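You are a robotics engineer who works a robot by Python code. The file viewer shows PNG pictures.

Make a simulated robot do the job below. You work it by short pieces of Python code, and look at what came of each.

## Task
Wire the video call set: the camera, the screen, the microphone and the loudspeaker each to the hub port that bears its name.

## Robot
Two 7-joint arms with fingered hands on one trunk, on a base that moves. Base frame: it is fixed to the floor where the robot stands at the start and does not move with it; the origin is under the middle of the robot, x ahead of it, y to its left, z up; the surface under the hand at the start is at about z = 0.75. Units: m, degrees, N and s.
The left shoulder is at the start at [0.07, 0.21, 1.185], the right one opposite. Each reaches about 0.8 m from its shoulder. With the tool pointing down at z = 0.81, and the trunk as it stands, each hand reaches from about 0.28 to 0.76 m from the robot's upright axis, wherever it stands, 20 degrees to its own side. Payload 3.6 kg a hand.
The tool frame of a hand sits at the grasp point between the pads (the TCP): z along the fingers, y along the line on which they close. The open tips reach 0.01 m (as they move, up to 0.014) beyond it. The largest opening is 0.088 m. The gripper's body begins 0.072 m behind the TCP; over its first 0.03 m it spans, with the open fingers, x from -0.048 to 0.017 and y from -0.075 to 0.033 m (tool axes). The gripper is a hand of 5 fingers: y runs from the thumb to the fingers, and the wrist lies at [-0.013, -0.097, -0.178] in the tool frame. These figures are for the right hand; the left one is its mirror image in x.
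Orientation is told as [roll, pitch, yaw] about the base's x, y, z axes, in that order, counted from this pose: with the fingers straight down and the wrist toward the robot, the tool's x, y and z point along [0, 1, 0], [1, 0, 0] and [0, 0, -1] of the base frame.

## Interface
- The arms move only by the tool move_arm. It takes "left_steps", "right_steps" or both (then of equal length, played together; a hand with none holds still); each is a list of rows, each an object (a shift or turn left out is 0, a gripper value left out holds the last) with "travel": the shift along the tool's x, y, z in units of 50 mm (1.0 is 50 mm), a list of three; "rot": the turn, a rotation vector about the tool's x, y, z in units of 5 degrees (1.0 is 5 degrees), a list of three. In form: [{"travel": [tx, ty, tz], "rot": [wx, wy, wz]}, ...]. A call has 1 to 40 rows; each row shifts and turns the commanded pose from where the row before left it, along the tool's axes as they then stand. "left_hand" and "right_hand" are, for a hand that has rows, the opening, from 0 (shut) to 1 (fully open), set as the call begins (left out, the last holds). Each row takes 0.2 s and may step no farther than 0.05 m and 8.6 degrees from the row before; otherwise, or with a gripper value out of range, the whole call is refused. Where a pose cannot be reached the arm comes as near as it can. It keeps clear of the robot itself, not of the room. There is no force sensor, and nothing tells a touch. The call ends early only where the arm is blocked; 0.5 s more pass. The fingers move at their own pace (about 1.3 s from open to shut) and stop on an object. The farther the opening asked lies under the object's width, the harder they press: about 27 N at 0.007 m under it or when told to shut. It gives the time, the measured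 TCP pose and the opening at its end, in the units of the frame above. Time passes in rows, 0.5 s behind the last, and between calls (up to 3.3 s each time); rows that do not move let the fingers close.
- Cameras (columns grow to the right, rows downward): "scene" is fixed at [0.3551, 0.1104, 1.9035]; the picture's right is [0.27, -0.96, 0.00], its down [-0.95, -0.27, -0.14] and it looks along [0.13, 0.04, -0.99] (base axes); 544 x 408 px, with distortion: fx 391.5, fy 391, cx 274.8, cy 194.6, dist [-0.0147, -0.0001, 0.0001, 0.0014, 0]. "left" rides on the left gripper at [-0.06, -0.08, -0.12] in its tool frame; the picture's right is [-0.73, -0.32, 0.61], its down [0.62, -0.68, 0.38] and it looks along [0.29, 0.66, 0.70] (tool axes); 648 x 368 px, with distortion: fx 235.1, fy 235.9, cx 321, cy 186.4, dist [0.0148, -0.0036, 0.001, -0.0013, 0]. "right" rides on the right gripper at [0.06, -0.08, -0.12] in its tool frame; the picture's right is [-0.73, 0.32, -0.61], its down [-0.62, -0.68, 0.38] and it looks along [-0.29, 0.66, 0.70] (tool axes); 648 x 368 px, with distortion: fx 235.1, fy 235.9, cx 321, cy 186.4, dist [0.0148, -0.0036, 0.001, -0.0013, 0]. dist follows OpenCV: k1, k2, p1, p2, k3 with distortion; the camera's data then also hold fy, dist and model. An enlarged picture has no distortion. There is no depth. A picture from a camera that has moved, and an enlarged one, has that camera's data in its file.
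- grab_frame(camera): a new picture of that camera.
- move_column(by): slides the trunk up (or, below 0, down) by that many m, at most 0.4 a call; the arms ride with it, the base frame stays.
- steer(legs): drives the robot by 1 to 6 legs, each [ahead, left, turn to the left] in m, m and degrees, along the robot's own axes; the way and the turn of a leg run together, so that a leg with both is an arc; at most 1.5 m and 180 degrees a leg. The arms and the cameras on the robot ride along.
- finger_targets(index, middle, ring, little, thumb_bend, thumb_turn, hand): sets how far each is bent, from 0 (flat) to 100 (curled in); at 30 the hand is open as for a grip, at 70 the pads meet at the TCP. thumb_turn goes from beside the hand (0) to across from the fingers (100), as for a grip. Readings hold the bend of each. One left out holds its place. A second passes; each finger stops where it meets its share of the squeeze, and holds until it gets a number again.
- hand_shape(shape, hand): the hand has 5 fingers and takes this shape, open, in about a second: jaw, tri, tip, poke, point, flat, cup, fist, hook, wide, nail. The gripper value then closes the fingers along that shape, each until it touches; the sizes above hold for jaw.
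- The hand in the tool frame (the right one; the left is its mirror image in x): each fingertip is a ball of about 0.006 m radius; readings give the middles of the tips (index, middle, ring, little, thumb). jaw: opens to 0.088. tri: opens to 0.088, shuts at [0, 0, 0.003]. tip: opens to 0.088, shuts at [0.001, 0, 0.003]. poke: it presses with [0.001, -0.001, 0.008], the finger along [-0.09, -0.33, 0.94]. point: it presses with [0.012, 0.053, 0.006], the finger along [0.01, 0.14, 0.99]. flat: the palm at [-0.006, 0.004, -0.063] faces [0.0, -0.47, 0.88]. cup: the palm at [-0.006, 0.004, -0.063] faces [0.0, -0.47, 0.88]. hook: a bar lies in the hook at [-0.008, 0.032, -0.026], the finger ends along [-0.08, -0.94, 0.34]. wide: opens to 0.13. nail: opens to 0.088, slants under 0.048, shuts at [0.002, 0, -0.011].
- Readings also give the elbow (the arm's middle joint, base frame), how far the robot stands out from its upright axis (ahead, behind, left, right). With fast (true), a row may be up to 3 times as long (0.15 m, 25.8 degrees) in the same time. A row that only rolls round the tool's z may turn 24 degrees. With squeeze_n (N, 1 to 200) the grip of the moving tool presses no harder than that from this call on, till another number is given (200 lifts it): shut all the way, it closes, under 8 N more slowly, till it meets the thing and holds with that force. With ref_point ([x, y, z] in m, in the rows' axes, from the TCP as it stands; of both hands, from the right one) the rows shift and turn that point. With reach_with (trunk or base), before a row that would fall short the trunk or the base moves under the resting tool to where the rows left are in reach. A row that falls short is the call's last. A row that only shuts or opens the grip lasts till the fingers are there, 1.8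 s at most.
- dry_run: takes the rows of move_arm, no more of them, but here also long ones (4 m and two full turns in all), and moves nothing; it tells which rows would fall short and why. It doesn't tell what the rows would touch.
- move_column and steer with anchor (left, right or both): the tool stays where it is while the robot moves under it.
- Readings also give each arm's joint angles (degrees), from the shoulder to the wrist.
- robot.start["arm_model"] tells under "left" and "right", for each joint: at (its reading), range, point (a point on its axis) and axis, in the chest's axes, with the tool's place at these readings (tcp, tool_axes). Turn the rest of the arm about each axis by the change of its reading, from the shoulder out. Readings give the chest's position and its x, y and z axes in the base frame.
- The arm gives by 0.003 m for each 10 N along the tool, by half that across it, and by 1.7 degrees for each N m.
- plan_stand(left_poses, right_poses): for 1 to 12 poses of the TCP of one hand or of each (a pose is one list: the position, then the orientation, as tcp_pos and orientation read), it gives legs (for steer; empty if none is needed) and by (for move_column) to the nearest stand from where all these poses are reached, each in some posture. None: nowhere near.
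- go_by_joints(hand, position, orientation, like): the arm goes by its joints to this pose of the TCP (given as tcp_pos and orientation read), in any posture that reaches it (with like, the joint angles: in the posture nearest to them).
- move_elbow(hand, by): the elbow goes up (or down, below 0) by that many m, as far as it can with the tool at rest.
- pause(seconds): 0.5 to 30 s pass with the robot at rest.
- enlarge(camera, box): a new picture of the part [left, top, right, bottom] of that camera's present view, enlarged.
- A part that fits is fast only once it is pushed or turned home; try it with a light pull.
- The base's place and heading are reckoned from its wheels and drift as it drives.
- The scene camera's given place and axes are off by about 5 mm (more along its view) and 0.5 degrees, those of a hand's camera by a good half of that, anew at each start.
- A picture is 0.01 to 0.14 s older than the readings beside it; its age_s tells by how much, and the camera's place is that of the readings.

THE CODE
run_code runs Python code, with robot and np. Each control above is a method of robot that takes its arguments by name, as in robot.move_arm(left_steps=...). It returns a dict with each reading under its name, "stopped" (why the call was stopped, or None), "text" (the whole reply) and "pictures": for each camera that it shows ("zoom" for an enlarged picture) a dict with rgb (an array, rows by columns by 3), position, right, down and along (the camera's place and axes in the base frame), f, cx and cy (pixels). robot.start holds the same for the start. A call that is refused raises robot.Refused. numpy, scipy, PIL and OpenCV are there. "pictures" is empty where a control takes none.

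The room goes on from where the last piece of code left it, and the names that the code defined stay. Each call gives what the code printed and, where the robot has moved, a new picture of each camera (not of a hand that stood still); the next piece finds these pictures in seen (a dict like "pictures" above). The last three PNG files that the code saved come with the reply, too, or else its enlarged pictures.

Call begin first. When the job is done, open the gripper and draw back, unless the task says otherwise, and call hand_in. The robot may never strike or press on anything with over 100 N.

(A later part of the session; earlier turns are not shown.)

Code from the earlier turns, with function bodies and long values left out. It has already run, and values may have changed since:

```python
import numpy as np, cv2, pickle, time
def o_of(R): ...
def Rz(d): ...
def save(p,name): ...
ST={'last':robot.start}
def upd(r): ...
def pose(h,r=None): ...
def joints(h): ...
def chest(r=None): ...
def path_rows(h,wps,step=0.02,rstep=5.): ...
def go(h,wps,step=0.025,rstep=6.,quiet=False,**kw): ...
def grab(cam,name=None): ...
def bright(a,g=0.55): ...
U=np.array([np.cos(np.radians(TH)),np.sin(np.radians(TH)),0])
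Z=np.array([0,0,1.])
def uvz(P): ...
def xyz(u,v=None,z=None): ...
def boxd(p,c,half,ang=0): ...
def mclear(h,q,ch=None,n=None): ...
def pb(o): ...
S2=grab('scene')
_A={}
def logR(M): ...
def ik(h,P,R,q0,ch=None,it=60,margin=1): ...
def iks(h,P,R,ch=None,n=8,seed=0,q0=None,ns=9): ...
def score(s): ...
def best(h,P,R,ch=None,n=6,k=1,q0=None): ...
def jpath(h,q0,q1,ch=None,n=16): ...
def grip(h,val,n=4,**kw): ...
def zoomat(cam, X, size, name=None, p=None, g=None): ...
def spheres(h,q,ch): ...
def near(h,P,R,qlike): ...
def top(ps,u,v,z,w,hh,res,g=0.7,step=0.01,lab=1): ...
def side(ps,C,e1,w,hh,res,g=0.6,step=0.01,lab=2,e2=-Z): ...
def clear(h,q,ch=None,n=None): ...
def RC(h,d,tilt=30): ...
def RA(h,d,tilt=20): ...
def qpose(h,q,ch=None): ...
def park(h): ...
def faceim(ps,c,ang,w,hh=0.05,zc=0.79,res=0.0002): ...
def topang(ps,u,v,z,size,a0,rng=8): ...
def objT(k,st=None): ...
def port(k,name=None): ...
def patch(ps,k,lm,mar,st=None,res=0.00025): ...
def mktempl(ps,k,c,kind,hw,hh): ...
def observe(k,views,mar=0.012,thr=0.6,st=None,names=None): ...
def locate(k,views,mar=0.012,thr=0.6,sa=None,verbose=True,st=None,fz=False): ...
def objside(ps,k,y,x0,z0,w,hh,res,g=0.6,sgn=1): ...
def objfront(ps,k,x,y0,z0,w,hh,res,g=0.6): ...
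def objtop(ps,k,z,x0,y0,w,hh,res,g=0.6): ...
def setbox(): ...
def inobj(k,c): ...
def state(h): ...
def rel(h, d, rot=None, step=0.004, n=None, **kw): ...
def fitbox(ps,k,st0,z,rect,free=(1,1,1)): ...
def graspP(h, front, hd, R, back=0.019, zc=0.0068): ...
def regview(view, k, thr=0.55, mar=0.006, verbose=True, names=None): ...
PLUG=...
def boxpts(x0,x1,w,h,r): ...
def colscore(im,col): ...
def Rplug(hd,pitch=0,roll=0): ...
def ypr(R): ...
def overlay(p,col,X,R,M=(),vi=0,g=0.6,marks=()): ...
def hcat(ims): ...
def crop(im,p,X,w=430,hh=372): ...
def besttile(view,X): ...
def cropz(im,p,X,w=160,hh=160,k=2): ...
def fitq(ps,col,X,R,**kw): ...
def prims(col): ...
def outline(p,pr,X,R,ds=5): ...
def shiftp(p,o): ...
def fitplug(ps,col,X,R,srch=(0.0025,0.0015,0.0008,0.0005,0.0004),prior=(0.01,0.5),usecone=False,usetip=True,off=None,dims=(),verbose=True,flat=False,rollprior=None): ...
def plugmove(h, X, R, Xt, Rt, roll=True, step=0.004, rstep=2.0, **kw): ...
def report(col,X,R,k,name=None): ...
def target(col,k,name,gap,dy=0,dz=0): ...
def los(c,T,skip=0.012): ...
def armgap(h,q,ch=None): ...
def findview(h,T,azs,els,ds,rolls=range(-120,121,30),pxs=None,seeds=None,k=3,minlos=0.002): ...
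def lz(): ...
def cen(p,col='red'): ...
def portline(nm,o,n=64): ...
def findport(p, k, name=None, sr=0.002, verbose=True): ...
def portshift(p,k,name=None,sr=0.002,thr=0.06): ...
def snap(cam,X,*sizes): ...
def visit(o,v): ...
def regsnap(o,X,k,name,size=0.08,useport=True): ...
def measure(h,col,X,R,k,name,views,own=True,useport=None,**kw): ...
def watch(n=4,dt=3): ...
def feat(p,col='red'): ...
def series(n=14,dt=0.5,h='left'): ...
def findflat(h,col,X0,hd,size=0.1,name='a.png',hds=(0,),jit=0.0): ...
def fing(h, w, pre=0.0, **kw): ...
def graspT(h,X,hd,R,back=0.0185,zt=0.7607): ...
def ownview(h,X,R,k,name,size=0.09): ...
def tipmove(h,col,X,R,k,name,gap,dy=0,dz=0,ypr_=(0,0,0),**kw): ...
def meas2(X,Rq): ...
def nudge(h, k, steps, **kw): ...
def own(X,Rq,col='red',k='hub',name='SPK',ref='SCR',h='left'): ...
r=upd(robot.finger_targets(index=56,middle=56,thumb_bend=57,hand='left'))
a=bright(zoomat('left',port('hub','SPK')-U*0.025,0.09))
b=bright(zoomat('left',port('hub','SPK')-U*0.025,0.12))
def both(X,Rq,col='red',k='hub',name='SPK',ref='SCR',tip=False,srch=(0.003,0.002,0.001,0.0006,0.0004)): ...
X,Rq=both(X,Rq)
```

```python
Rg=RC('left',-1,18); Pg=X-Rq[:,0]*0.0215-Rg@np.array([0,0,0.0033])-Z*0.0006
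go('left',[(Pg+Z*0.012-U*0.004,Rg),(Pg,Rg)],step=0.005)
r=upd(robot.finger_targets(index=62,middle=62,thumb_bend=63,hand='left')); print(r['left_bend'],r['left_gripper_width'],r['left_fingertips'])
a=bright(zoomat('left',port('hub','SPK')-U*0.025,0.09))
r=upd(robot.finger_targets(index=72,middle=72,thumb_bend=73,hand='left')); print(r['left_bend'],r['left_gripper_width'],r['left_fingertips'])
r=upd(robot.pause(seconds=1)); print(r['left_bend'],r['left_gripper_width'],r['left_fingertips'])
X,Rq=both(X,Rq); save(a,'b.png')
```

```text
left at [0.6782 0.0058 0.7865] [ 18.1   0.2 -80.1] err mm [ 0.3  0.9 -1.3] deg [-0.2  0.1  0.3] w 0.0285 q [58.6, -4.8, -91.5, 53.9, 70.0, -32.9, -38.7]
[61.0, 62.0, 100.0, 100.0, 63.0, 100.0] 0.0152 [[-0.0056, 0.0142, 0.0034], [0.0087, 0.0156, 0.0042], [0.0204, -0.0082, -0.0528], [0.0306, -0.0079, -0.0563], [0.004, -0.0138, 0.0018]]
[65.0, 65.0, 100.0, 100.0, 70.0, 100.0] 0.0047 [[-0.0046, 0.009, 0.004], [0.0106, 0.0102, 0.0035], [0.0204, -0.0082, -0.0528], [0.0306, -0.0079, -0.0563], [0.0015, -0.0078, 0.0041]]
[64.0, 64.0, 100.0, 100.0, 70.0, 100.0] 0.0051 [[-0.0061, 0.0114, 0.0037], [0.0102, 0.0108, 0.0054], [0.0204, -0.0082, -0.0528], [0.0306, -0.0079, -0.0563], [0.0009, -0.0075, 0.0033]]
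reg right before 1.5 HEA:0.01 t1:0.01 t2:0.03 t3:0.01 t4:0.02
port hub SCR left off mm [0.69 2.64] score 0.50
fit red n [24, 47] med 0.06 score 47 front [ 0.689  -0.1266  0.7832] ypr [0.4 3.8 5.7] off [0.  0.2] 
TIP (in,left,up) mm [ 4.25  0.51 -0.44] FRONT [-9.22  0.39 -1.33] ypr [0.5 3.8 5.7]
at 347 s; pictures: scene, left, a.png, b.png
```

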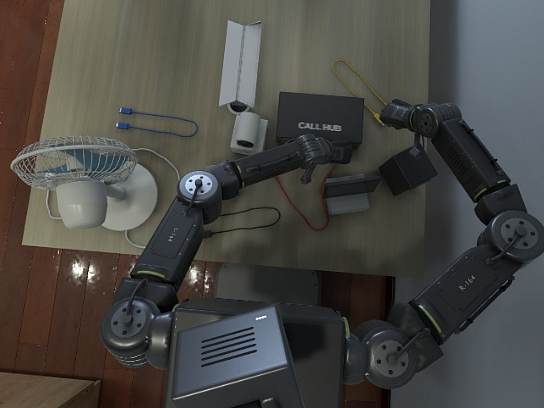

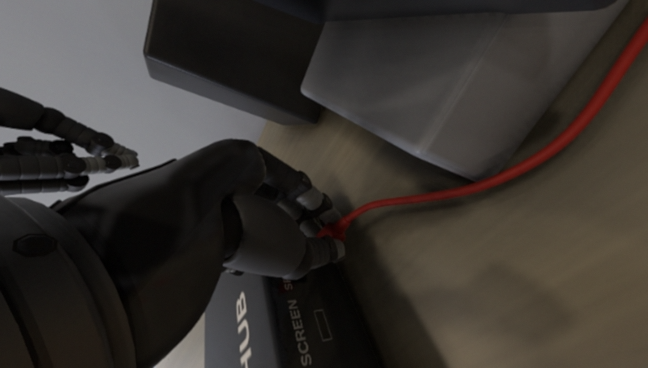

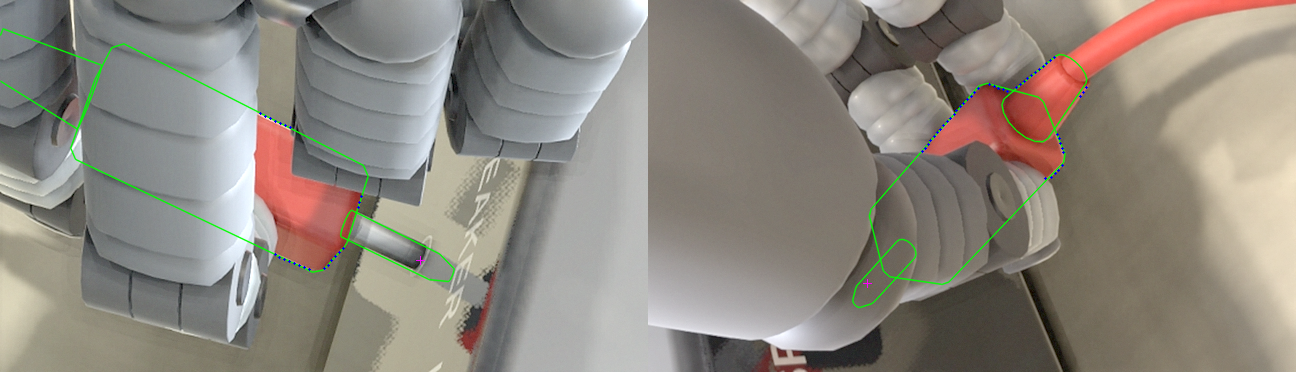

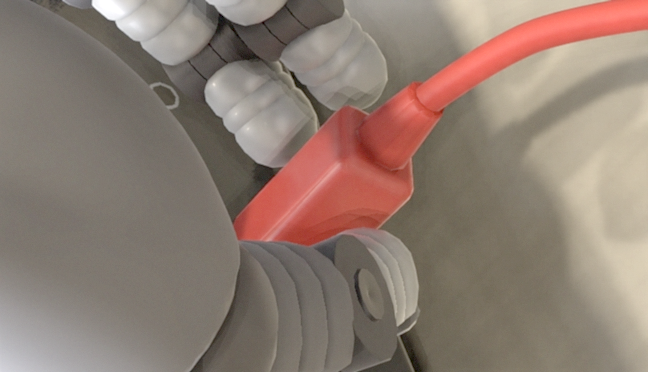

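```python
nudge('left','hub',[(0,0,1),(0,0,1)]+[(1,0,0)]*6); X=X+U*0.004+Z*0.0005; Rq=Rplug(0,1,5)
X,Rq=both(X,Rq)
```

```text
nudge [6 0 2] got [ 3.2 -0.2  1.9] rot [-0.1  0.2 -0.1] [[-0.0072, 0.0117, 0.0037], [0.01, 0.0118, 0.0051], [-0.0002, -0.0069, 0.0036]]
reg right before 1.5 t1:0.02 t2:0.02 t3:0.01 t4:0.03
port hub SCR left off mm [0.33 1.69] score 0.50
fit red n [21, 51] med 0.06 score 44 front [ 0.6914 -0.1272  0.7846] ypr [0.9 3.1 7.7] off [0.  0.2] 
TIP (in,left,up) mm [6.69 0.08 0.81] FRONT [-6.78 -0.16  0.07] ypr [1.  3.1 7.7]
at 349 s; pictures: scene, left, a.png
```

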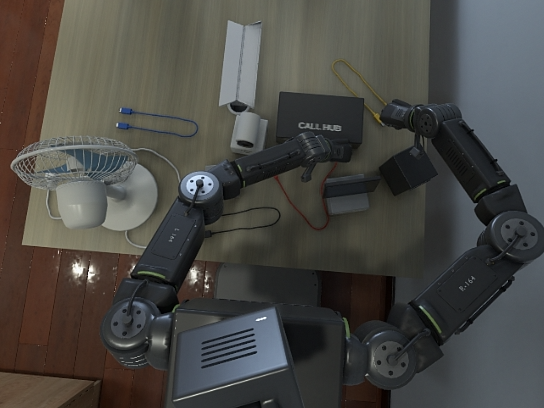

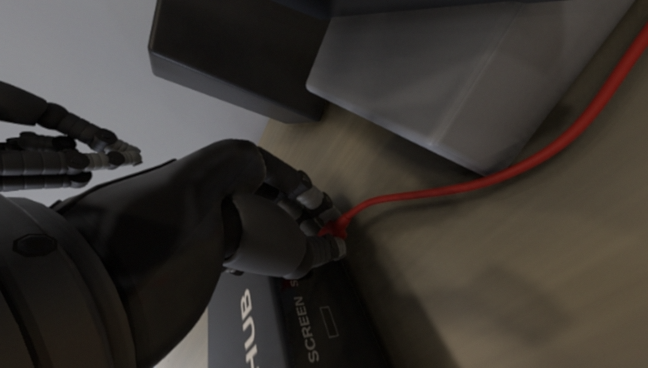

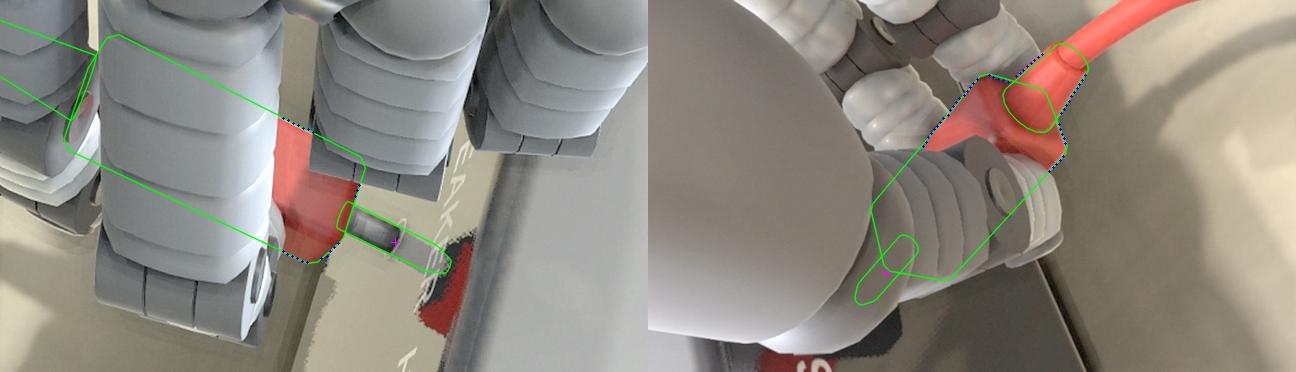

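```python
nudge('left','hub',[(1,0,0.1)]*5); X=X+U*0.004
X,Rq=both(X,Rq)
```

```text
nudge [5.  0.  0.5] got [ 2.4 -0.2  1.5] rot [ 0.2  0.1 -0.3] [[-0.0061, 0.0132, 0.0044], [0.01, 0.0118, 0.0051], [-0.0023, -0.0059, 0.0031]]
reg right before 1.4 t1:0.02 t2:0.02 t3:0.01 t4:0.03
port hub SCR left off mm [1.03 2.34] score 0.50
fit red n [20, 53] med 0.07 score 42 front [ 0.6918 -0.1278  0.7851] ypr [3.4 3.  9.5] off [0.  0.1] 
TIP (in,left,up) mm [7.11 0.05 1.34] FRONT [-6.35 -0.77  0.63] ypr [3.5 3.  9.5]
at 350 s; pictures: scene, a.png
```

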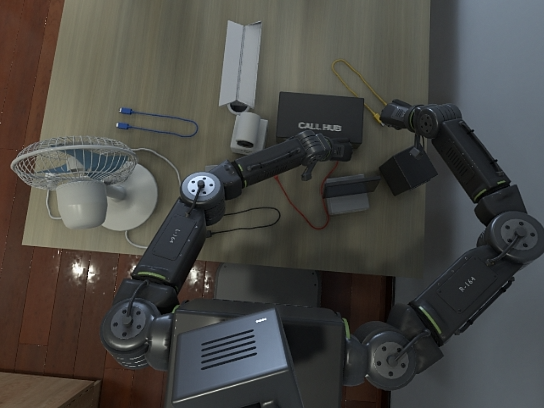

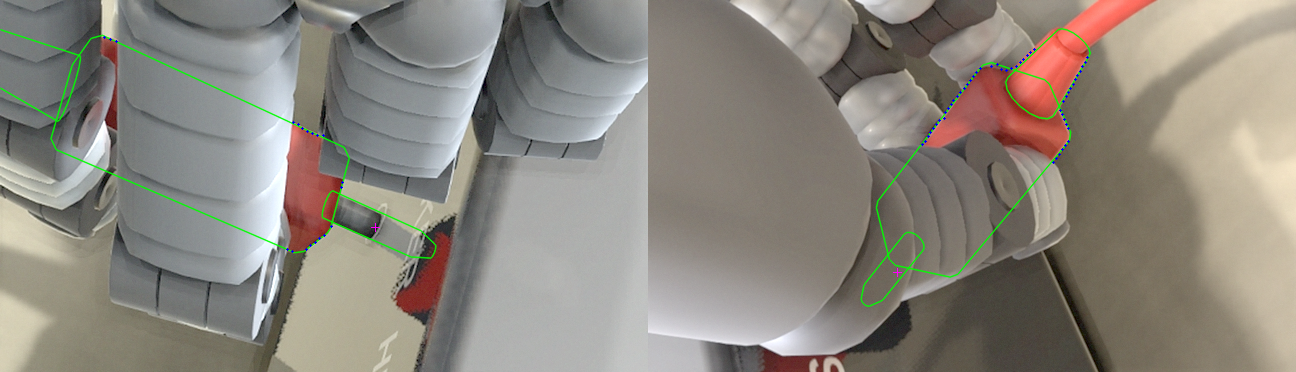

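```python
nudge('left','hub',[(0,1,0),(0,1,0),(0,0,0),(0,0,-1.5),(0,0,0),(0,0,1.5),(0,0,1.5),(0,0,0),(0,0,-1.5),(0,-0.5,0)])
X,Rq=both(X+U*0.002,Rplug(0,1,8))
```

```text
nudge [0.  1.5 0. ] got [ 2.7  0.3 -0.6] rot [-0.1  0.   0. ] [[-0.0061, 0.0132, 0.0044], [0.0102, 0.0133, 0.0059], [-0.0023, -0.0059, 0.0031]]
reg right before 1.4 t1:0.02 t2:0.02 t3:0.01 t4:0.03
port hub SCR left off mm [1.08 0.69] score 0.50
fit red n [21, 55] med 0.06 score 46 front [ 0.694  -0.1272  0.7848] ypr [ 1.5  2.1 11.3] off [0.1 0.4] 
TIP (in,left,up) mm [9.33 0.22 0.75] FRONT [-4.16 -0.16  0.26] ypr [ 1.6  2.1 11.3]
at 352 s; pictures: scene, a.png
```

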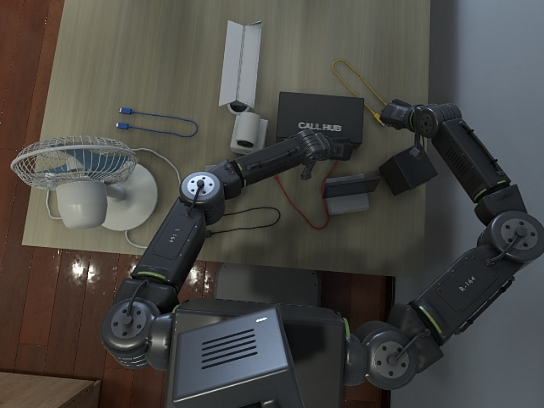

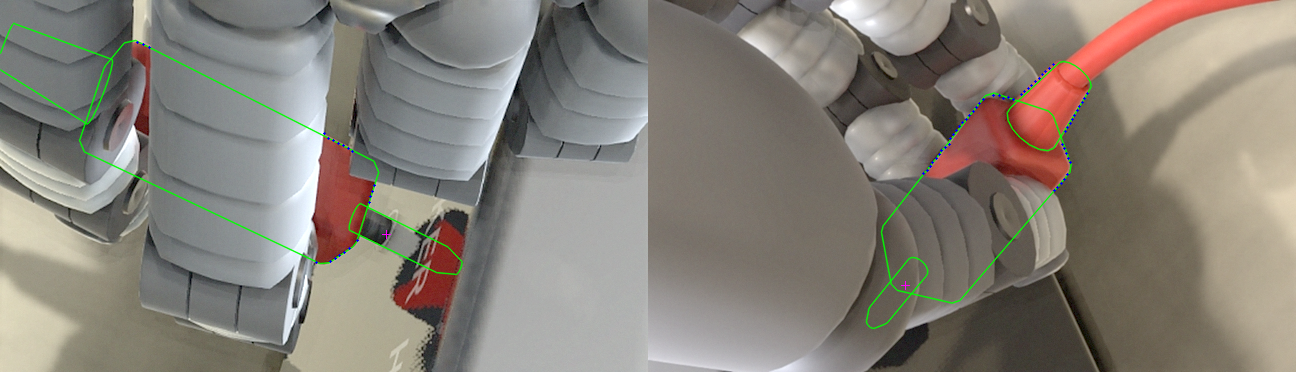

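```python
def wig(a=1.2,push=0.0,n=1):
    s=[]; p=np.zeros(2)
    pts=[(np.cos(t)*a,np.sin(t)*a) for t in np.arange(0,n*2*np.pi+0.01,np.pi/3)]+[(0,0)]
    for q in pts: s.append((push/len(pts),q[0]-p[0],q[1]-p[1])); p=np.array(q)
    return s
nudge('left','hub',[(0,0.8,0)]+wig(1.5,3.0,2))
X,Rq=both(X+U*0.003,Rplug(0,1,10))
```

```text
nudge [3.  0.8 0. ] got [ 1.6  1.6 -0.3] rot [0. 0. 0.] [[-0.0061, 0.0132, 0.0044], [0.0102, 0.0133, 0.0059], [-0.0022, -0.0049, 0.003]]
reg right before 1.3 t1:0.02 t2:0.02 t3:0.01 t4:0.03
port hub SCR left off mm [1.1  2.86] score 0.50
fit red n [22, 49] med 0.05 score 45 front [ 0.6972 -0.1269  0.7848] ypr [ 0.5  2.5 11.4] off [0.  0.3] 
TIP (in,left,up) mm [12.48  0.22  0.89] FRONT [-1.01  0.09  0.3 ] ypr [ 0.6  2.5 11.4]
at 355 s; pictures: scene, a.png
```

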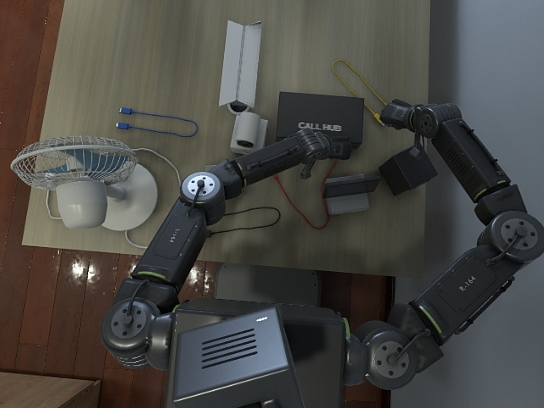

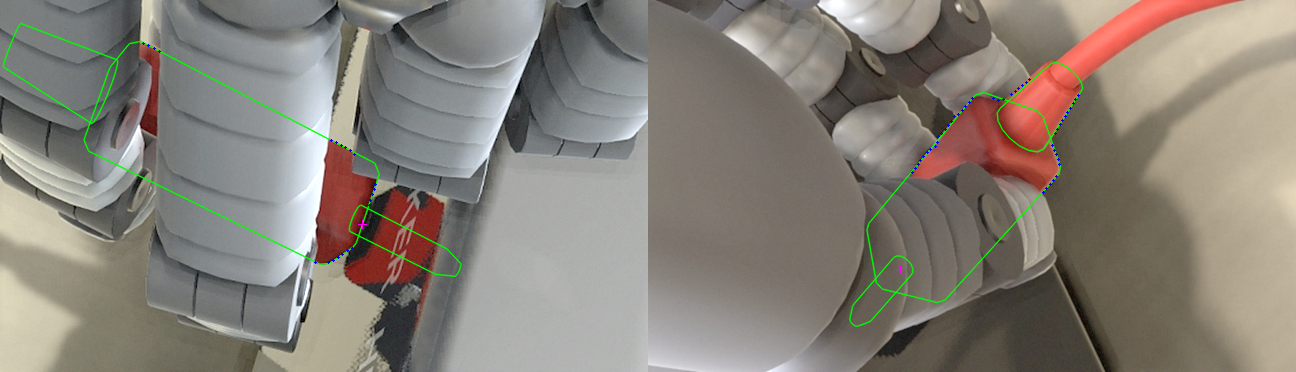

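```python
nudge('left','hub',wig(1.3,3.0,2))
X,Rq=both(X+U*0.001,Rq)
```

```text
nudge [ 3.  0. -0.] got [ 3.2 -0.3  0.1] rot [ 0.  -0.  -0.1] [[-0.0061, 0.0132, 0.0044], [0.0102, 0.0133, 0.0059], [-0.0022, -0.0049, 0.003]]
reg right before 1.9 HEA:0.04 t1:0.01 t2:0.05 t3:0.02 t4:0.05
port hub SCR left off mm [0.13 1.26] score 0.50
fit red n [12, 57] med 0.09 score 36 front [ 0.6984 -0.1266  0.7848] ypr [ 0.6  1.2 13. ] off [0.  0.1] 
TIP (in,left,up) mm [13.75  0.54  0.54] FRONT [0.25 0.38 0.26] ypr [ 0.7  1.2 13. ]
at 358 s; pictures: scene, a.png
```

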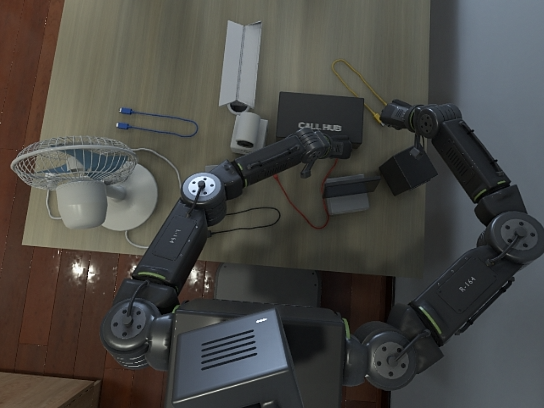

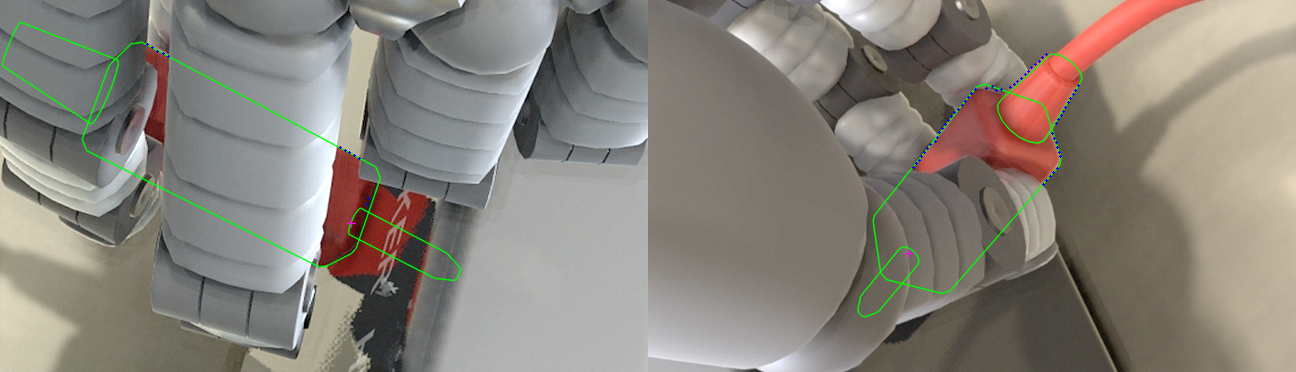

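```python
nudge('left','hub',[(-1,0,0)]*4); a=bright(zoomat('right',port('hub','SPK'),0.05))
nudge('left','hub',[(-1,0,0)]*2); b=bright(zoomat('right',port('hub','SPK'),0.05))
nudge('left','hub',[(1,0,0)]*3)
r=upd(robot.finger_targets(index=55,middle=55,thumb_bend=56,hand='left'))
nudge('left','hub',[(-2,0,4)]*8)
save(hcat([a,b]),'b.png')
X,Rq=both(X,Rq)
save(bright(zoomat('right',port('hub','SPK'),0.05)),'c.png')
```

```text
nudge [-4  0  0] got [-2.   1.2 -0.8] rot [-0.  -0.1  0.1] [[-0.0061, 0.0132, 0.0044], [0.0102, 0.0133, 0.0059], [-0.0006, -0.0052, 0.0037]]
nudge [-2  0  0] got [-1.4 -0.6  0.5] rot [-0.1  0.   0.3] [[-0.0061, 0.0132, 0.0044], [0.0102, 0.0133, 0.0059], [-0.0008, -0.0051, 0.002]]
nudge [3 0 0] got [2.5 0.7 0.9] rot [ 0.1 -0.  -0.2] [[-0.0061, 0.0132, 0.0044], [0.0096, 0.0128, 0.0058], [-0.0008, -0.0051, 0.002]]
nudge [-16   0  32] got [-15.7   1.2  29.8] rot [-0.  -0.1  0.1] [[-0.0048, 0.0214, 0.0024], [0.0087, 0.0228, 0.0024], [0.0035, -0.0221, 0.0019]]
reg right before 2.0 HEA:0.03 t1:0.01 t2:0.02 t3:0.02 t4:0.03
port hub SCR left off mm [-0.56  2.1 ] score 0.50
fit red n [37, 91] med 0.07 score 81 front [ 0.6981 -0.1263  0.7845] ypr [-2.  -2.   9.8] off [0.  0.1] 
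TIP (in,left,up) mm [13.36  0.21 -0.51] FRONT [-0.13  0.66 -0.05] ypr [-1.9 -2.   9.8]
at 364 s; pictures: scene, left, b.png, a.png, c.png
```

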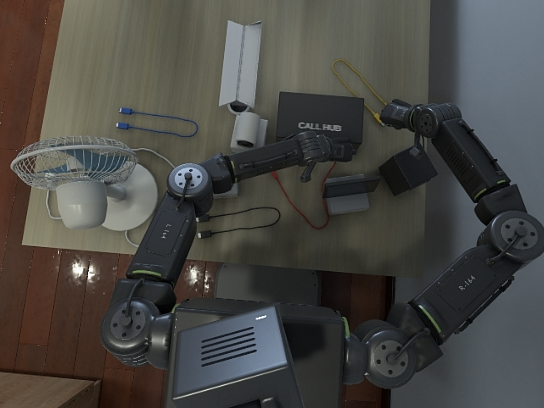

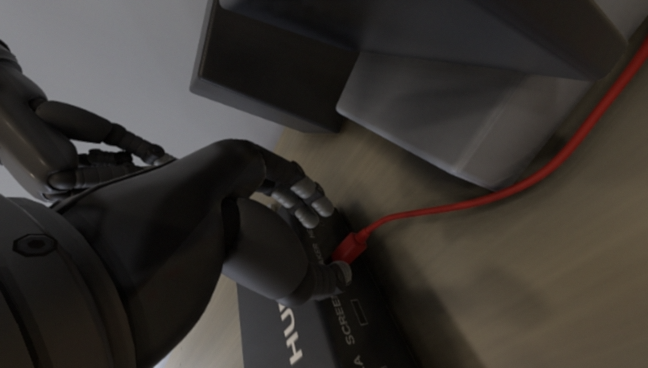

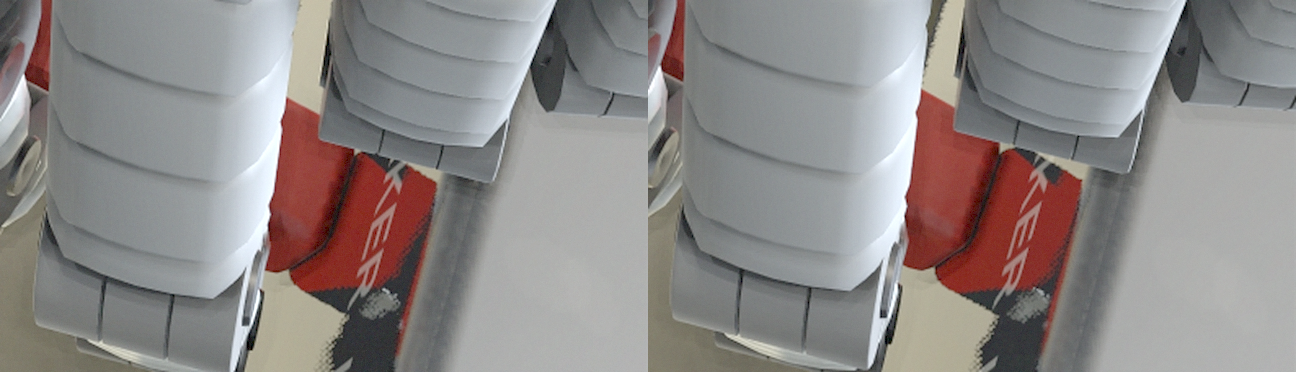

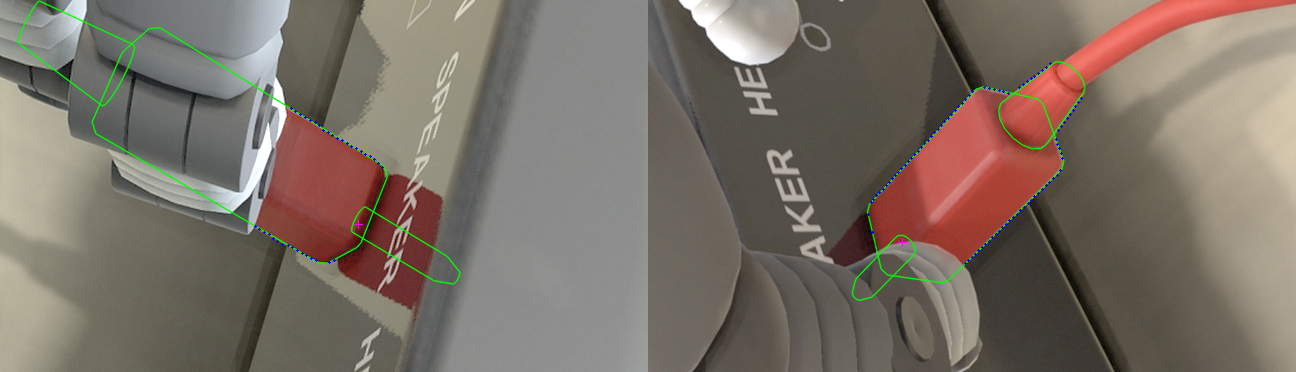

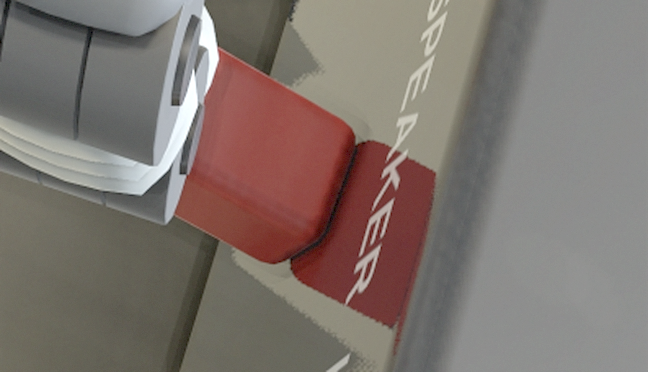

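```python
P,R=pose('left'); go('left',[(P+xyz(-0.005,0.03,0.07),R)],step=0.015)
P,R=pose('left'); go('left',[(P+xyz(-0.05,0.10,0.06),R)],step=0.02)
r=upd(robot.move_column(by=0.10)); 
QP={'right':np.array([-18,10,-8,128,5,-40,10.]),'left':np.array([-25,8,0,128,5,-35,10.])}
park('left'); state('left'); state('right')
vs_=snap('scene',xyz(0.52,-0.05,0.76),0.55); save(top(vs_,0.52,-0.05,0.757,0.5,0.4,0.0008,step=0.02,lab=2),'a.png')
```

```text
left at [0.6648 0.0376 0.8905] [ 18.    0.2 -80. ] err mm [-0.3 -0.4 -1. ] deg [-0.1 -0.1 -0.1] w 0.0297 q [68.2, 7.9, -88.2, 79.8, 65.4, -44.5, -23.3]
left at [0.596  0.1249 0.9492] [ 18.1   0.1 -80. ] err mm [0.3 1.1 1.3] deg [0.1 0.1 0. ] w 0.0297 q [71.9, 29.6, -85.9, 109.6, 64.6, -50.7, -14.9]
plan q [-25.   8.   0. 128.   5. -35.  10.] path clear (-0.052, 'fanhead')
NOT MOVED
left uvz [0.6094 0.008  1.0496] ori [ 18.    0.1 -80.1] w 0.0297 q [ 72.  30. -87. 110.  65. -50. -15.] clear (-0.017, 'fanhead') arm (-0.017, 'fanhead') chest z 1.317
right uvz [ 0.7324 -0.2534  1.0009] ori [-11.6   9.6  75.3] w 0.0 q [  87.   53. -108.   79.  107.  -42.  -52.] clear (0.068, 'wall') arm (0.068, 'wall') chest z 1.317
at 369 s; pictures: scene, right, left, a.png
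```

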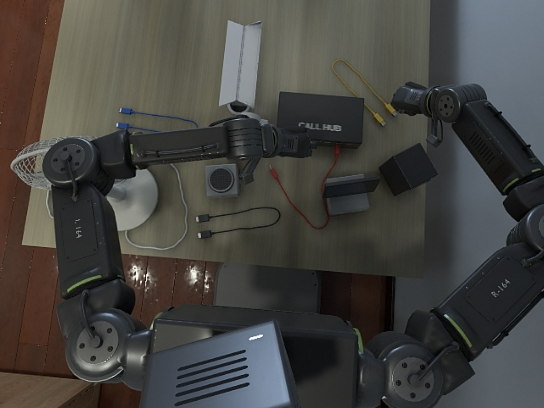

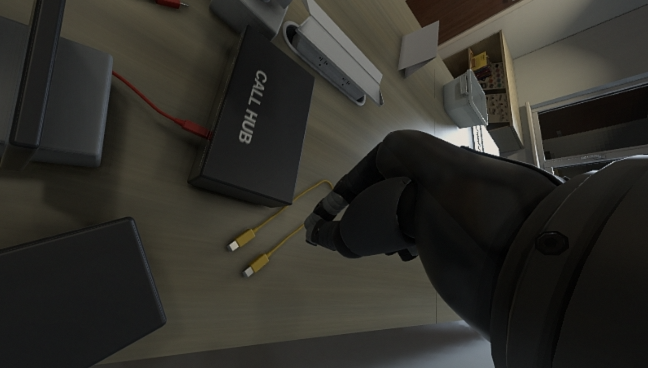

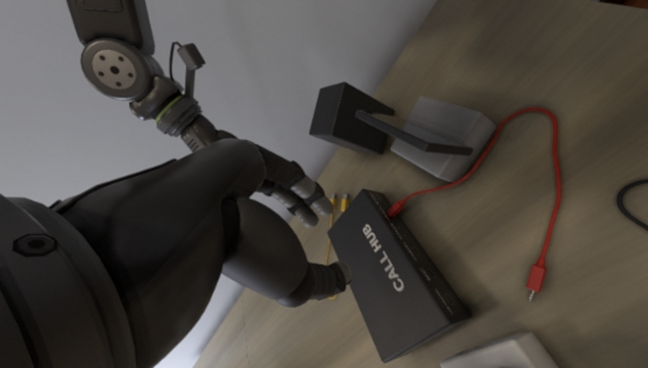

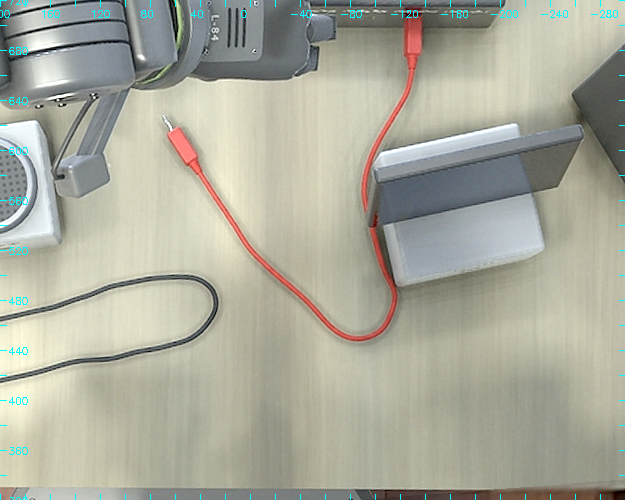

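```python
print(uvz(np.array(ST['last']['left_elbow'])))
r=upd(robot.move_column(by=0.10)); state('left')
S3=grab('scene')
a=S2['rgb'][120:260,0:200]; b=S3['rgb'][120:260,0:200]
save(cv2.resize(hcat([a,b]),None,fx=2.5,fy=2.5,interpolation=cv2.INTER_CUBIC),'a.png')
for q in ([-25,8,0,128,5,-35,10.],[10,5,-40,110,30,-40,-15.],[40,5,-80,100,50,-40,-15.]):
    print(q,jpath('left',joints('left'),np.array(q)),uvz(qpose('left',q)[0]))
```

```text
[0.4804 0.3864 1.232 ]
left uvz [0.6085 0.0073 1.1373] ori [ 18.    0.1 -80.1] w 0.0297 q [ 73.  30. -87. 110.  65. -50. -15.] clear (0.063, 'fanhead') arm (0.063, 'fanhead') chest z 1.403
[-25, 8, 0, 128, 5, -35, 10.0] (-0.009, 'fanhead') [0.5778 0.254  1.0499]
[10, 5, -40, 110, 30, -40, -15.0] (0.0, 'fanhead') [ 0.5891 -0.0831  1.1203]
[40, 5, -80, 100, 50, -40, -15.0] (0.027, 'fanhead') [ 0.443  -0.1893  1.0755]
at 371 s; pictures: scene, right, left, a.png
```

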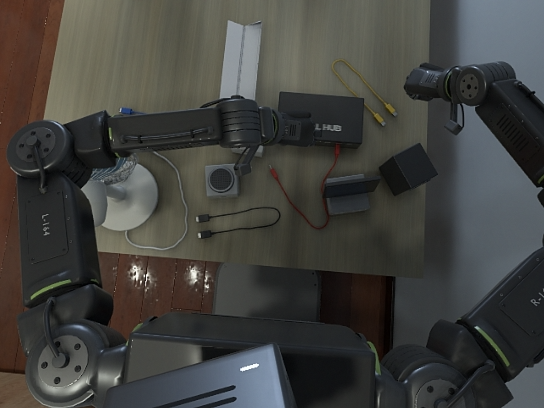

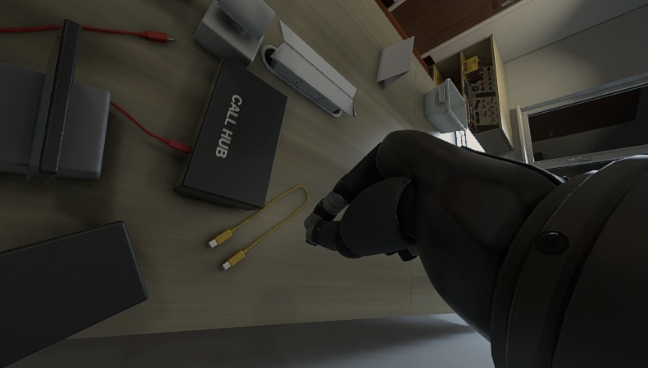

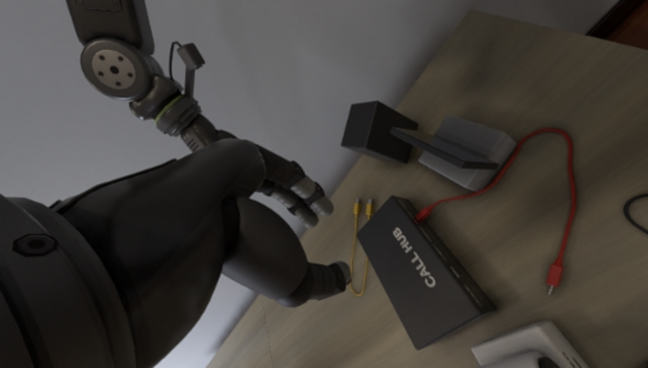

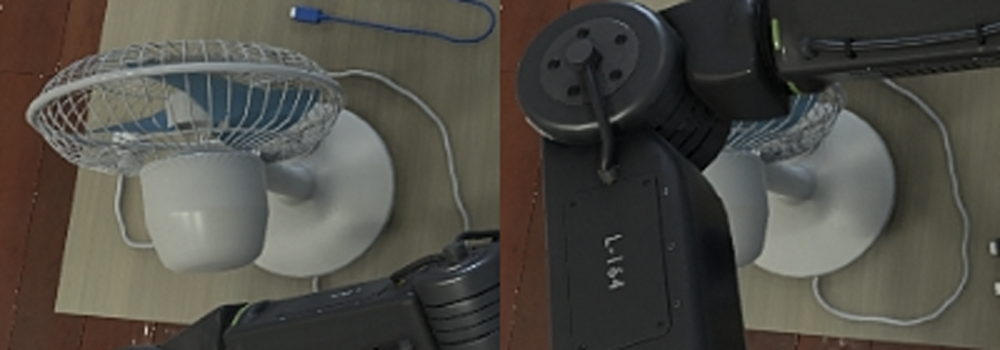

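```python
lib18 = r'''
def qclear(h,q,ch=None):
    ch=ch or chest(); c=mclear(h,q,ch); g=armgap(h,q,ch)
    S=spheres(h,q,ch)[6:]; B=(S[:,:3]-ch[0])@ch[1]
    body=float((boxd(B,(-0.02,0,-0.35),(0.12,0.15,0.6))-S[:,3]).min())
    return min(c,(round(g,3),'arm'),(round(body,3),'body'))
def jpath(h,q0,q1,ch=None,n=None):
    n=n or int(max(4,np.abs(q1-q0).max()/5))
    return min(qclear(h,q0+(q1-q0)*t,ch) for t in np.linspace(0,1,n+1))
def plan(h,q0,q1,minc=0.025,tries=250):
    need=min(minc,qclear(h,q0)[0]-0.002,qclear(h,q1)[0]-0.002)
    c=jpath(h,q0,q1)
    if c[0]>=need: return [q1],c
    rng=np.random.default_rng(1); lo,hi=_A[h][7].T; bestv=None
    for i in range(tries):
        t=rng.uniform(0.15,0.85); qv=np.clip(q0+(q1-q0)*t+rng.normal(0,1,7)*np.array([25,20,25,20,15,15,15])*rng.uniform(0.3,1.4),lo+6,hi-6)
        if qclear(h,qv)[0]<need+0.015: continue
        L=np.linalg.norm(qv-q0)+np.linalg.norm(q1-qv)
        if bestv and L>bestv[0]: continue
        a=jpath(h,q0,qv)
        if a[0]<need: continue
        b=jpath(h,qv,q1)
        if b[0]>=need: bestv=(L,qv,min(a,b))
    return ([bestv[1],q1],bestv[2]) if bestv else (None,c)
def gbj(h,P,R,q):
    return upd(robot.go_by_joints(hand=h,position=[float(x) for x in P],orientation=[float(x) for x in o_of(R)],like=[float(x) for x in q]))
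def goj(h,P,R,q=None,minc=0.025):
    if q is None: q=near(h,P,R,joints(h))
    if q is None: raise RuntimeError('no IK')
    qs,c=plan(h,joints(h),np.asarray(q,float),minc)
    if qs is None: raise RuntimeError('no path %s'%(c,))
    for qv in qs[:-1]: gbj(h,*qpose(h,qv),qv)
    r=gbj(h,P,R,q); p,Rr=pose(h)
    print(h,'goj legs',len(qs),c,'uvz',uvz(p).round(4),'q',joints(h).round(0),'dq %.0f'%np.abs(joints(h)-q).max(),qclear(h,joints(h)))
    return r
def visit(o,v):
    if np.linalg.norm(pose(o)[0]-v[0])>0.004 or np.linalg.norm(logR(pose(o)[1]@v[1].T))>0.03:
        q,e,_=ik(o,v[0],v[1],v[2]); goj(o,v[0],v[1],q if e<1e-3 else None,minc=0.015)
def park(h): return goj(h,*qpose(h,QP[h]),QP[h])
def go(h,wps,step=0.025,rstep=6.,quiet=False,guard=0.02,**kw):
    rows,P,R=path_rows(h,wps,step,rstep); i=0
    while i<len(rows):
        c0=mclear(h,joints(h),None,9)[0]; budget=np.clip(c0-0.005,0.02,0.08); n=0; d=0
        while i+n<len(rows) and n<40 and (n==0 or d<budget):
            d+=np.linalg.norm(rows[i+n]['travel'])*0.05+np.radians(np.linalg.norm(rows[i+n]['rot'])*5)*0.2; n+=1
        r=upd(robot.move_arm(**{h+'_steps':rows[i:i+n]},**kw)); i+=n; kw.pop(h+'_hand',None)
        if r.get('stopped'): raise RuntimeError('stopped')
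        if 'out of reach' in r['text']: print([l for l in r['text'].split('\n') if 'out of reach' in l]); raise RuntimeError('reach')
        c=mclear(h,joints(h),None,9)
        if c[0]<guard and c[0]<c0-0.001 and i<len(rows): state(h); raise RuntimeError('guard %s'%(c,))
    p,Rr=pose(h); e=P-p
    if not quiet or np.linalg.norm(e)>0.004: print(h,'at uvz',uvz(p).round(4),'err mm',(uvz(e)*1000).round(1),'q',joints(h).round(0),mclear(h,joints(h),None,9))
    return r
'''
open('lib18.py','w').write(lib18); exec(lib18)
park('left'); park('right')
X1=xyz(0.615,0.058,0); 
for zc in (1.404,1.33):
  ch=(np.r_[chest()[0][:2],zc],chest()[1])
  for nm,p,hd,t in [('pick',(0.60,0.05,0.761),28,6),('pick hover',(0.6,0.05,0.85),28,6),('spk',(0.565,-0.357,0.787),31.4,8),('spk hover',(0.54,-0.37,0.9),31.4,8),('hubSCR',(0.68,-0.088,0.787),0,6),('hubMIC',(0.68,-0.01,0.787),0,6)]:
    print(zc,nm,end=''); pb(best('right',xyz(*p),RA('right',hd,t),ch))
```

```text
left goj legs 2 (0.034, 'fanhead') uvz [0.5777 0.2531 1.0507] q [-25.   9.  -0. 128.   4. -35.  11.] dq 1 (0.036, 'fanhead')
right goj legs 1 (0.046, 'body') uvz [ 0.5955 -0.0976  1.0731] q [-19.  10.  -8. 128.   5. -40.  10.] dq 1 (0.045, 'body')
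1.404 pick   none
1.404 pick hover   m8 (0.115, 'cambarrel') [  60.  -15. -138.   49.   61.  -72.  158.] elb [ 0.45 -0.06  1.24]
1.404 spk   m40 (0.033, 'speaker') [ -2.  17.  -1.  65. -19. -41.  78.] elb [ 0.23 -0.25  1.11]
1.404 spk hover   m24 (0.126, 'speaker') [ -8.   2.  25.  98. -12. -57.  41.] elb [ 0.19 -0.18  1.1 ]
1.404 hubSCR   none
1.404 hubMIC   none
1.33 pick   m8 (0.062, 'mic') [  54.  -14. -130.   43.   52.  -73.  153.] elb [ 0.44 -0.07  1.14]
1.33 pick hover   m5 (0.115, 'cambarrel') [  78.  -14. -142.   71.   72.  -73.  166.] elb [ 0.49 -0.07  1.25]
1.33 spk   m29 (0.033, 'speaker') [ -6.   8.  15.  86. -15. -52.  56.] elb [ 0.21 -0.21  1.03]
1.33 spk hover   m13 (0.126, 'speaker') [ -0. -10.  37. 112. -14. -68.  22.] elb [ 0.23 -0.12  1.02]
1.33 hubSCR   m11 (0.06, 'cambarrel') [  59.   -7. -132.   26.   76.  -70.  148.] elb [ 0.46 -0.1   1.16]
1.33 hubMIC   none
at 379 s; pictures: scene, right, left
```

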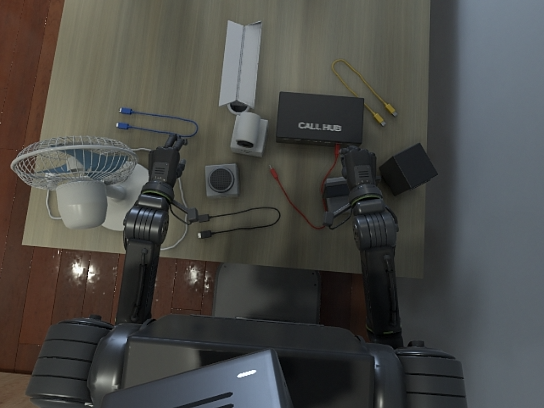

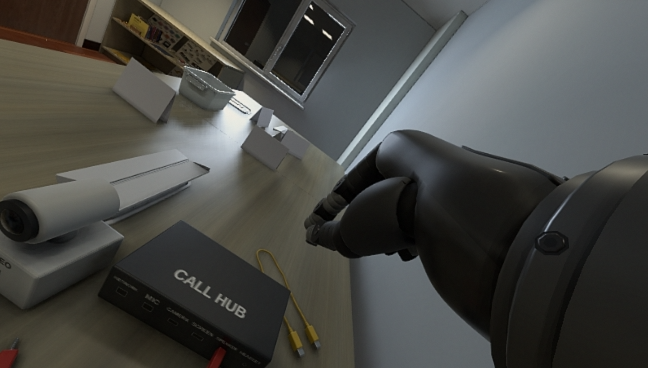

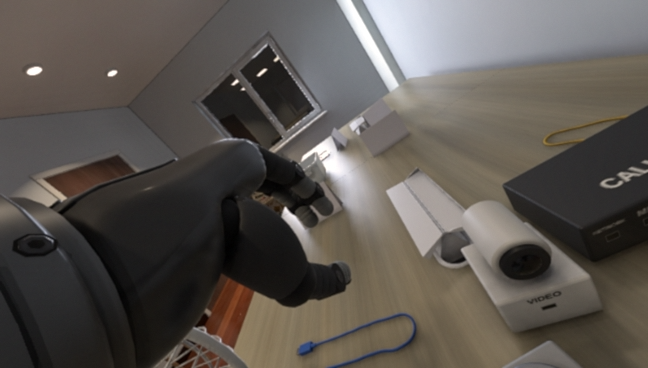

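```python
def bestall(h,P,R,ch=None,n=5,q0=None):
    o=iks(h,P,R,ch,n,q0=q0); o.sort(key=lambda s:-score(s))
    if not o: print('  none'); return None
    s=o[0]; cl=clear(h,s[2],ch); cl.pop('table'); k=min(cl,key=cl.get); print('  m%.0f'%s[0],s[1],'hand',k,round(cl[k],3),s[2].round(0)); return s[2]
for zc in (1.37,1.32):
  ch=(np.r_[chest()[0][:2],zc],chest()[1])
  for p,hd in [((0.60,0.05),28),((0.55,0.0),30),((0.55,0.04),50),((0.53,0.07),65),((0.55,0.04),80)]:
    print(zc,p,hd,end=''); bestall('right',xyz(*p,0.761),RA('right',hd,6),ch)
  print('leftC',end=''); bestall('left',xyz(0.6,0.05,0.761),RC('left',28,8),ch); bestall('left',xyz(0.54,0.06,0.761),RC('left',85,8),ch)
```

```text
1.37 (0.6, 0.05) 28  none
1.37 (0.55, 0.0) 30  m11 (0.093, 'mic') hand screen 0.042 [  6. -12. -31.  55. 132.  70. -68.]
1.37 (0.55, 0.04) 50  m16 (0.095, 'mic') hand mic 0.047 [  7.  -7. -44.  58. -41. -64. 104.]
1.37 (0.53, 0.07) 65  m20 (0.107, 'mic') hand mic 0.058 [  7.  -3. -54.  62. -36. -61.  97.]
1.37 (0.55, 0.04) 80  m29 (0.09, 'screen') hand screen 0.07 [  9.   6. -55.  68. -27. -51.  83.]
leftC  m33 (0.051, 'cambarrel') hand cambarrel 0.023 [ 26.  10. -64.  54.  43. -24. -29.]
  m27 (0.115, 'mic') hand mic 0.05 [  8.   4. -54.  68. -30. -53.  62.]
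1.32 (0.6, 0.05) 28  m8 (0.062, 'mic') hand cambarrel 0.02 [  59.  -15. -137.   47.   60.  -71.  157.]
1.32 (0.55, 0.0) 30  m7 (0.093, 'mic') hand screen 0.042 [ -2. -16. -23.  72. 126.  73. -81.]
1.32 (0.55, 0.04) 50  m13 (0.095, 'mic') hand mic 0.047 [ -1. -10. -35.  74. 134.  68. -90.]
1.32 (0.53, 0.07) 65  m17 (0.107, 'mic') hand mic 0.058 [ -1.  -5. -43.  77. -41. -64.  82.]
1.32 (0.55, 0.04) 80  m25 (0.09, 'screen') hand screen 0.07 [ -1.   2. -39.  82. -29. -55.  63.]
leftC  m36 (0.051, 'cambarrel') hand cambarrel 0.023 [ 19.  13. -51.  71.  33. -38. -28.]
  m23 (0.115, 'mic') hand mic 0.05 [ -0.   1. -42.  82. -31. -58.  46.]
at 379 s; pictures: none, as the robot has not moved
```

```python
lib19 = r'''
def nums(w,pre_f,pre_t):
    y=w/2+0.006
    return 64+(0.0116-y+pre_f)/0.00115, 66.3+(0.0116-y+pre_t)/0.00115
def setf(h,a,t,quiet=False,**kw):
    r=upd(robot.finger_targets(index=float(a),middle=float(a),thumb_bend=float(t),hand=h,**kw))
    if not quiet: print('fing',round(a,1),round(t,1),r[h+'_bend'],[np.round(np.array(r[h+'_fingertips'][i])*1000,1).tolist() for i in (0,1,4)])
    return r
def openf(h,col,m=0.009): return setf(h,*nums(PLUG[col]['w'],-m,-m-0.001),quiet=True)
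def ready(h,col):
    upd(robot.hand_shape(shape='tri',hand=h)); grip(h,0.35,1,squeeze_n=200)
    setf(h,*nums(PLUG[col]['w'],-0.009,-0.01),ring=100,little=100)
def firm(h,col): return setf(h,*nums(PLUG[col]['w'],0.008,0.0035))
def RG(h,opt,hd,tilt): return RA(h,hd,tilt) if opt=='A' else RC(h,hd,tilt)
def graspT(h,X,hd,R,back,zt):
    d=Rz(hd)@U; c=np.r_[X[:2],0]-d*back-R@np.array([0,0,0.0033]); return np.r_[c[:2],zt]
def hover(h,col,X,hd,opt,tilt,qlike=None,dz=0.045):
    R=RG(h,opt,hd,tilt); P=graspT(h,X,hd,R,0.018,0.762+dz)
    goj(h,P,R,near(h,P,R,joints(h) if qlike is None else qlike),minc=0.02)
def pick(h,col,X,Rq,opt,tilt,back=None,zt=0.7612,lift=0.025):
    hd=ypr(Rq)[0]; R=RG(h,opt,hd,tilt); back=back or (0.0195 if opt=='C' else 0.0165); P=graspT(h,X,hd,R,back,zt)
    go(h,[(P+Z*0.02,R),(P+Z*0.005,R)],step=0.012,quiet=True); go(h,[(P,R)],step=0.002)
    w=PLUG[col]['w']; setf(h,*nums(w,0.0,0.0)); firm(h,col)
    Pt=pose(h)[0]; r=rel(h,Z*lift,step=0.005); print([np.round(np.array(r[h+'_fingertips'][i])*1000,1).tolist() for i in (0,1,4)])
    return X+Z*lift,Rq
def lay(h,col,P,R,up=0.04):
    go(h,[(np.r_[P[:2],0.775],R)],step=0.012,quiet=True); go(h,[(np.r_[P[:2],0.7622],R)],step=0.003,quiet=True)
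    openf(h,col); rel(h,Z*up,step=0.012)
'''
open('lib19.py','w').write(lib19); exec(lib19)
r=upd(robot.move_column(by=-0.04))
vs_=snap('scene',xyz(0.605,0.05,0.757),0.12)
X,Rq=findflat('scene','red',xyz(0.615,0.058,0),30,size=0.12,jit=0.003,name=None)
ready('left','red'); hover('left','red',X,ypr(Rq)[0],'C',10,qlike=[26,10,-64,54,43,-24,-29])
X,Rq=findflat('left','red',X,ypr(Rq)[0])
```

```text
flat red score 57 of 142 [0.6154 0.0618 0.7567] [32.4 -0.   0. ]
fing 56.1 57.5 [56.0, 56.0, 100.0, 100.0, 57.0, 100.0] [[-5.3, 21.1, 3.1], [9.1, 20.8, 2.7], [-0.2, -20.2, 2.5]]
left goj legs 2 (0.028, 'cambarrel') uvz [0.5988 0.0514 0.8067] q [ 14.   9. -44.  74.  23. -40. -26.] dq 0 (0.031, 'cambarrel')
flat red score 69 of 127 [0.616  0.0628 0.7567] [32.8 -0.   0. ]
at 387 s; pictures: scene, right, left, a.png
```

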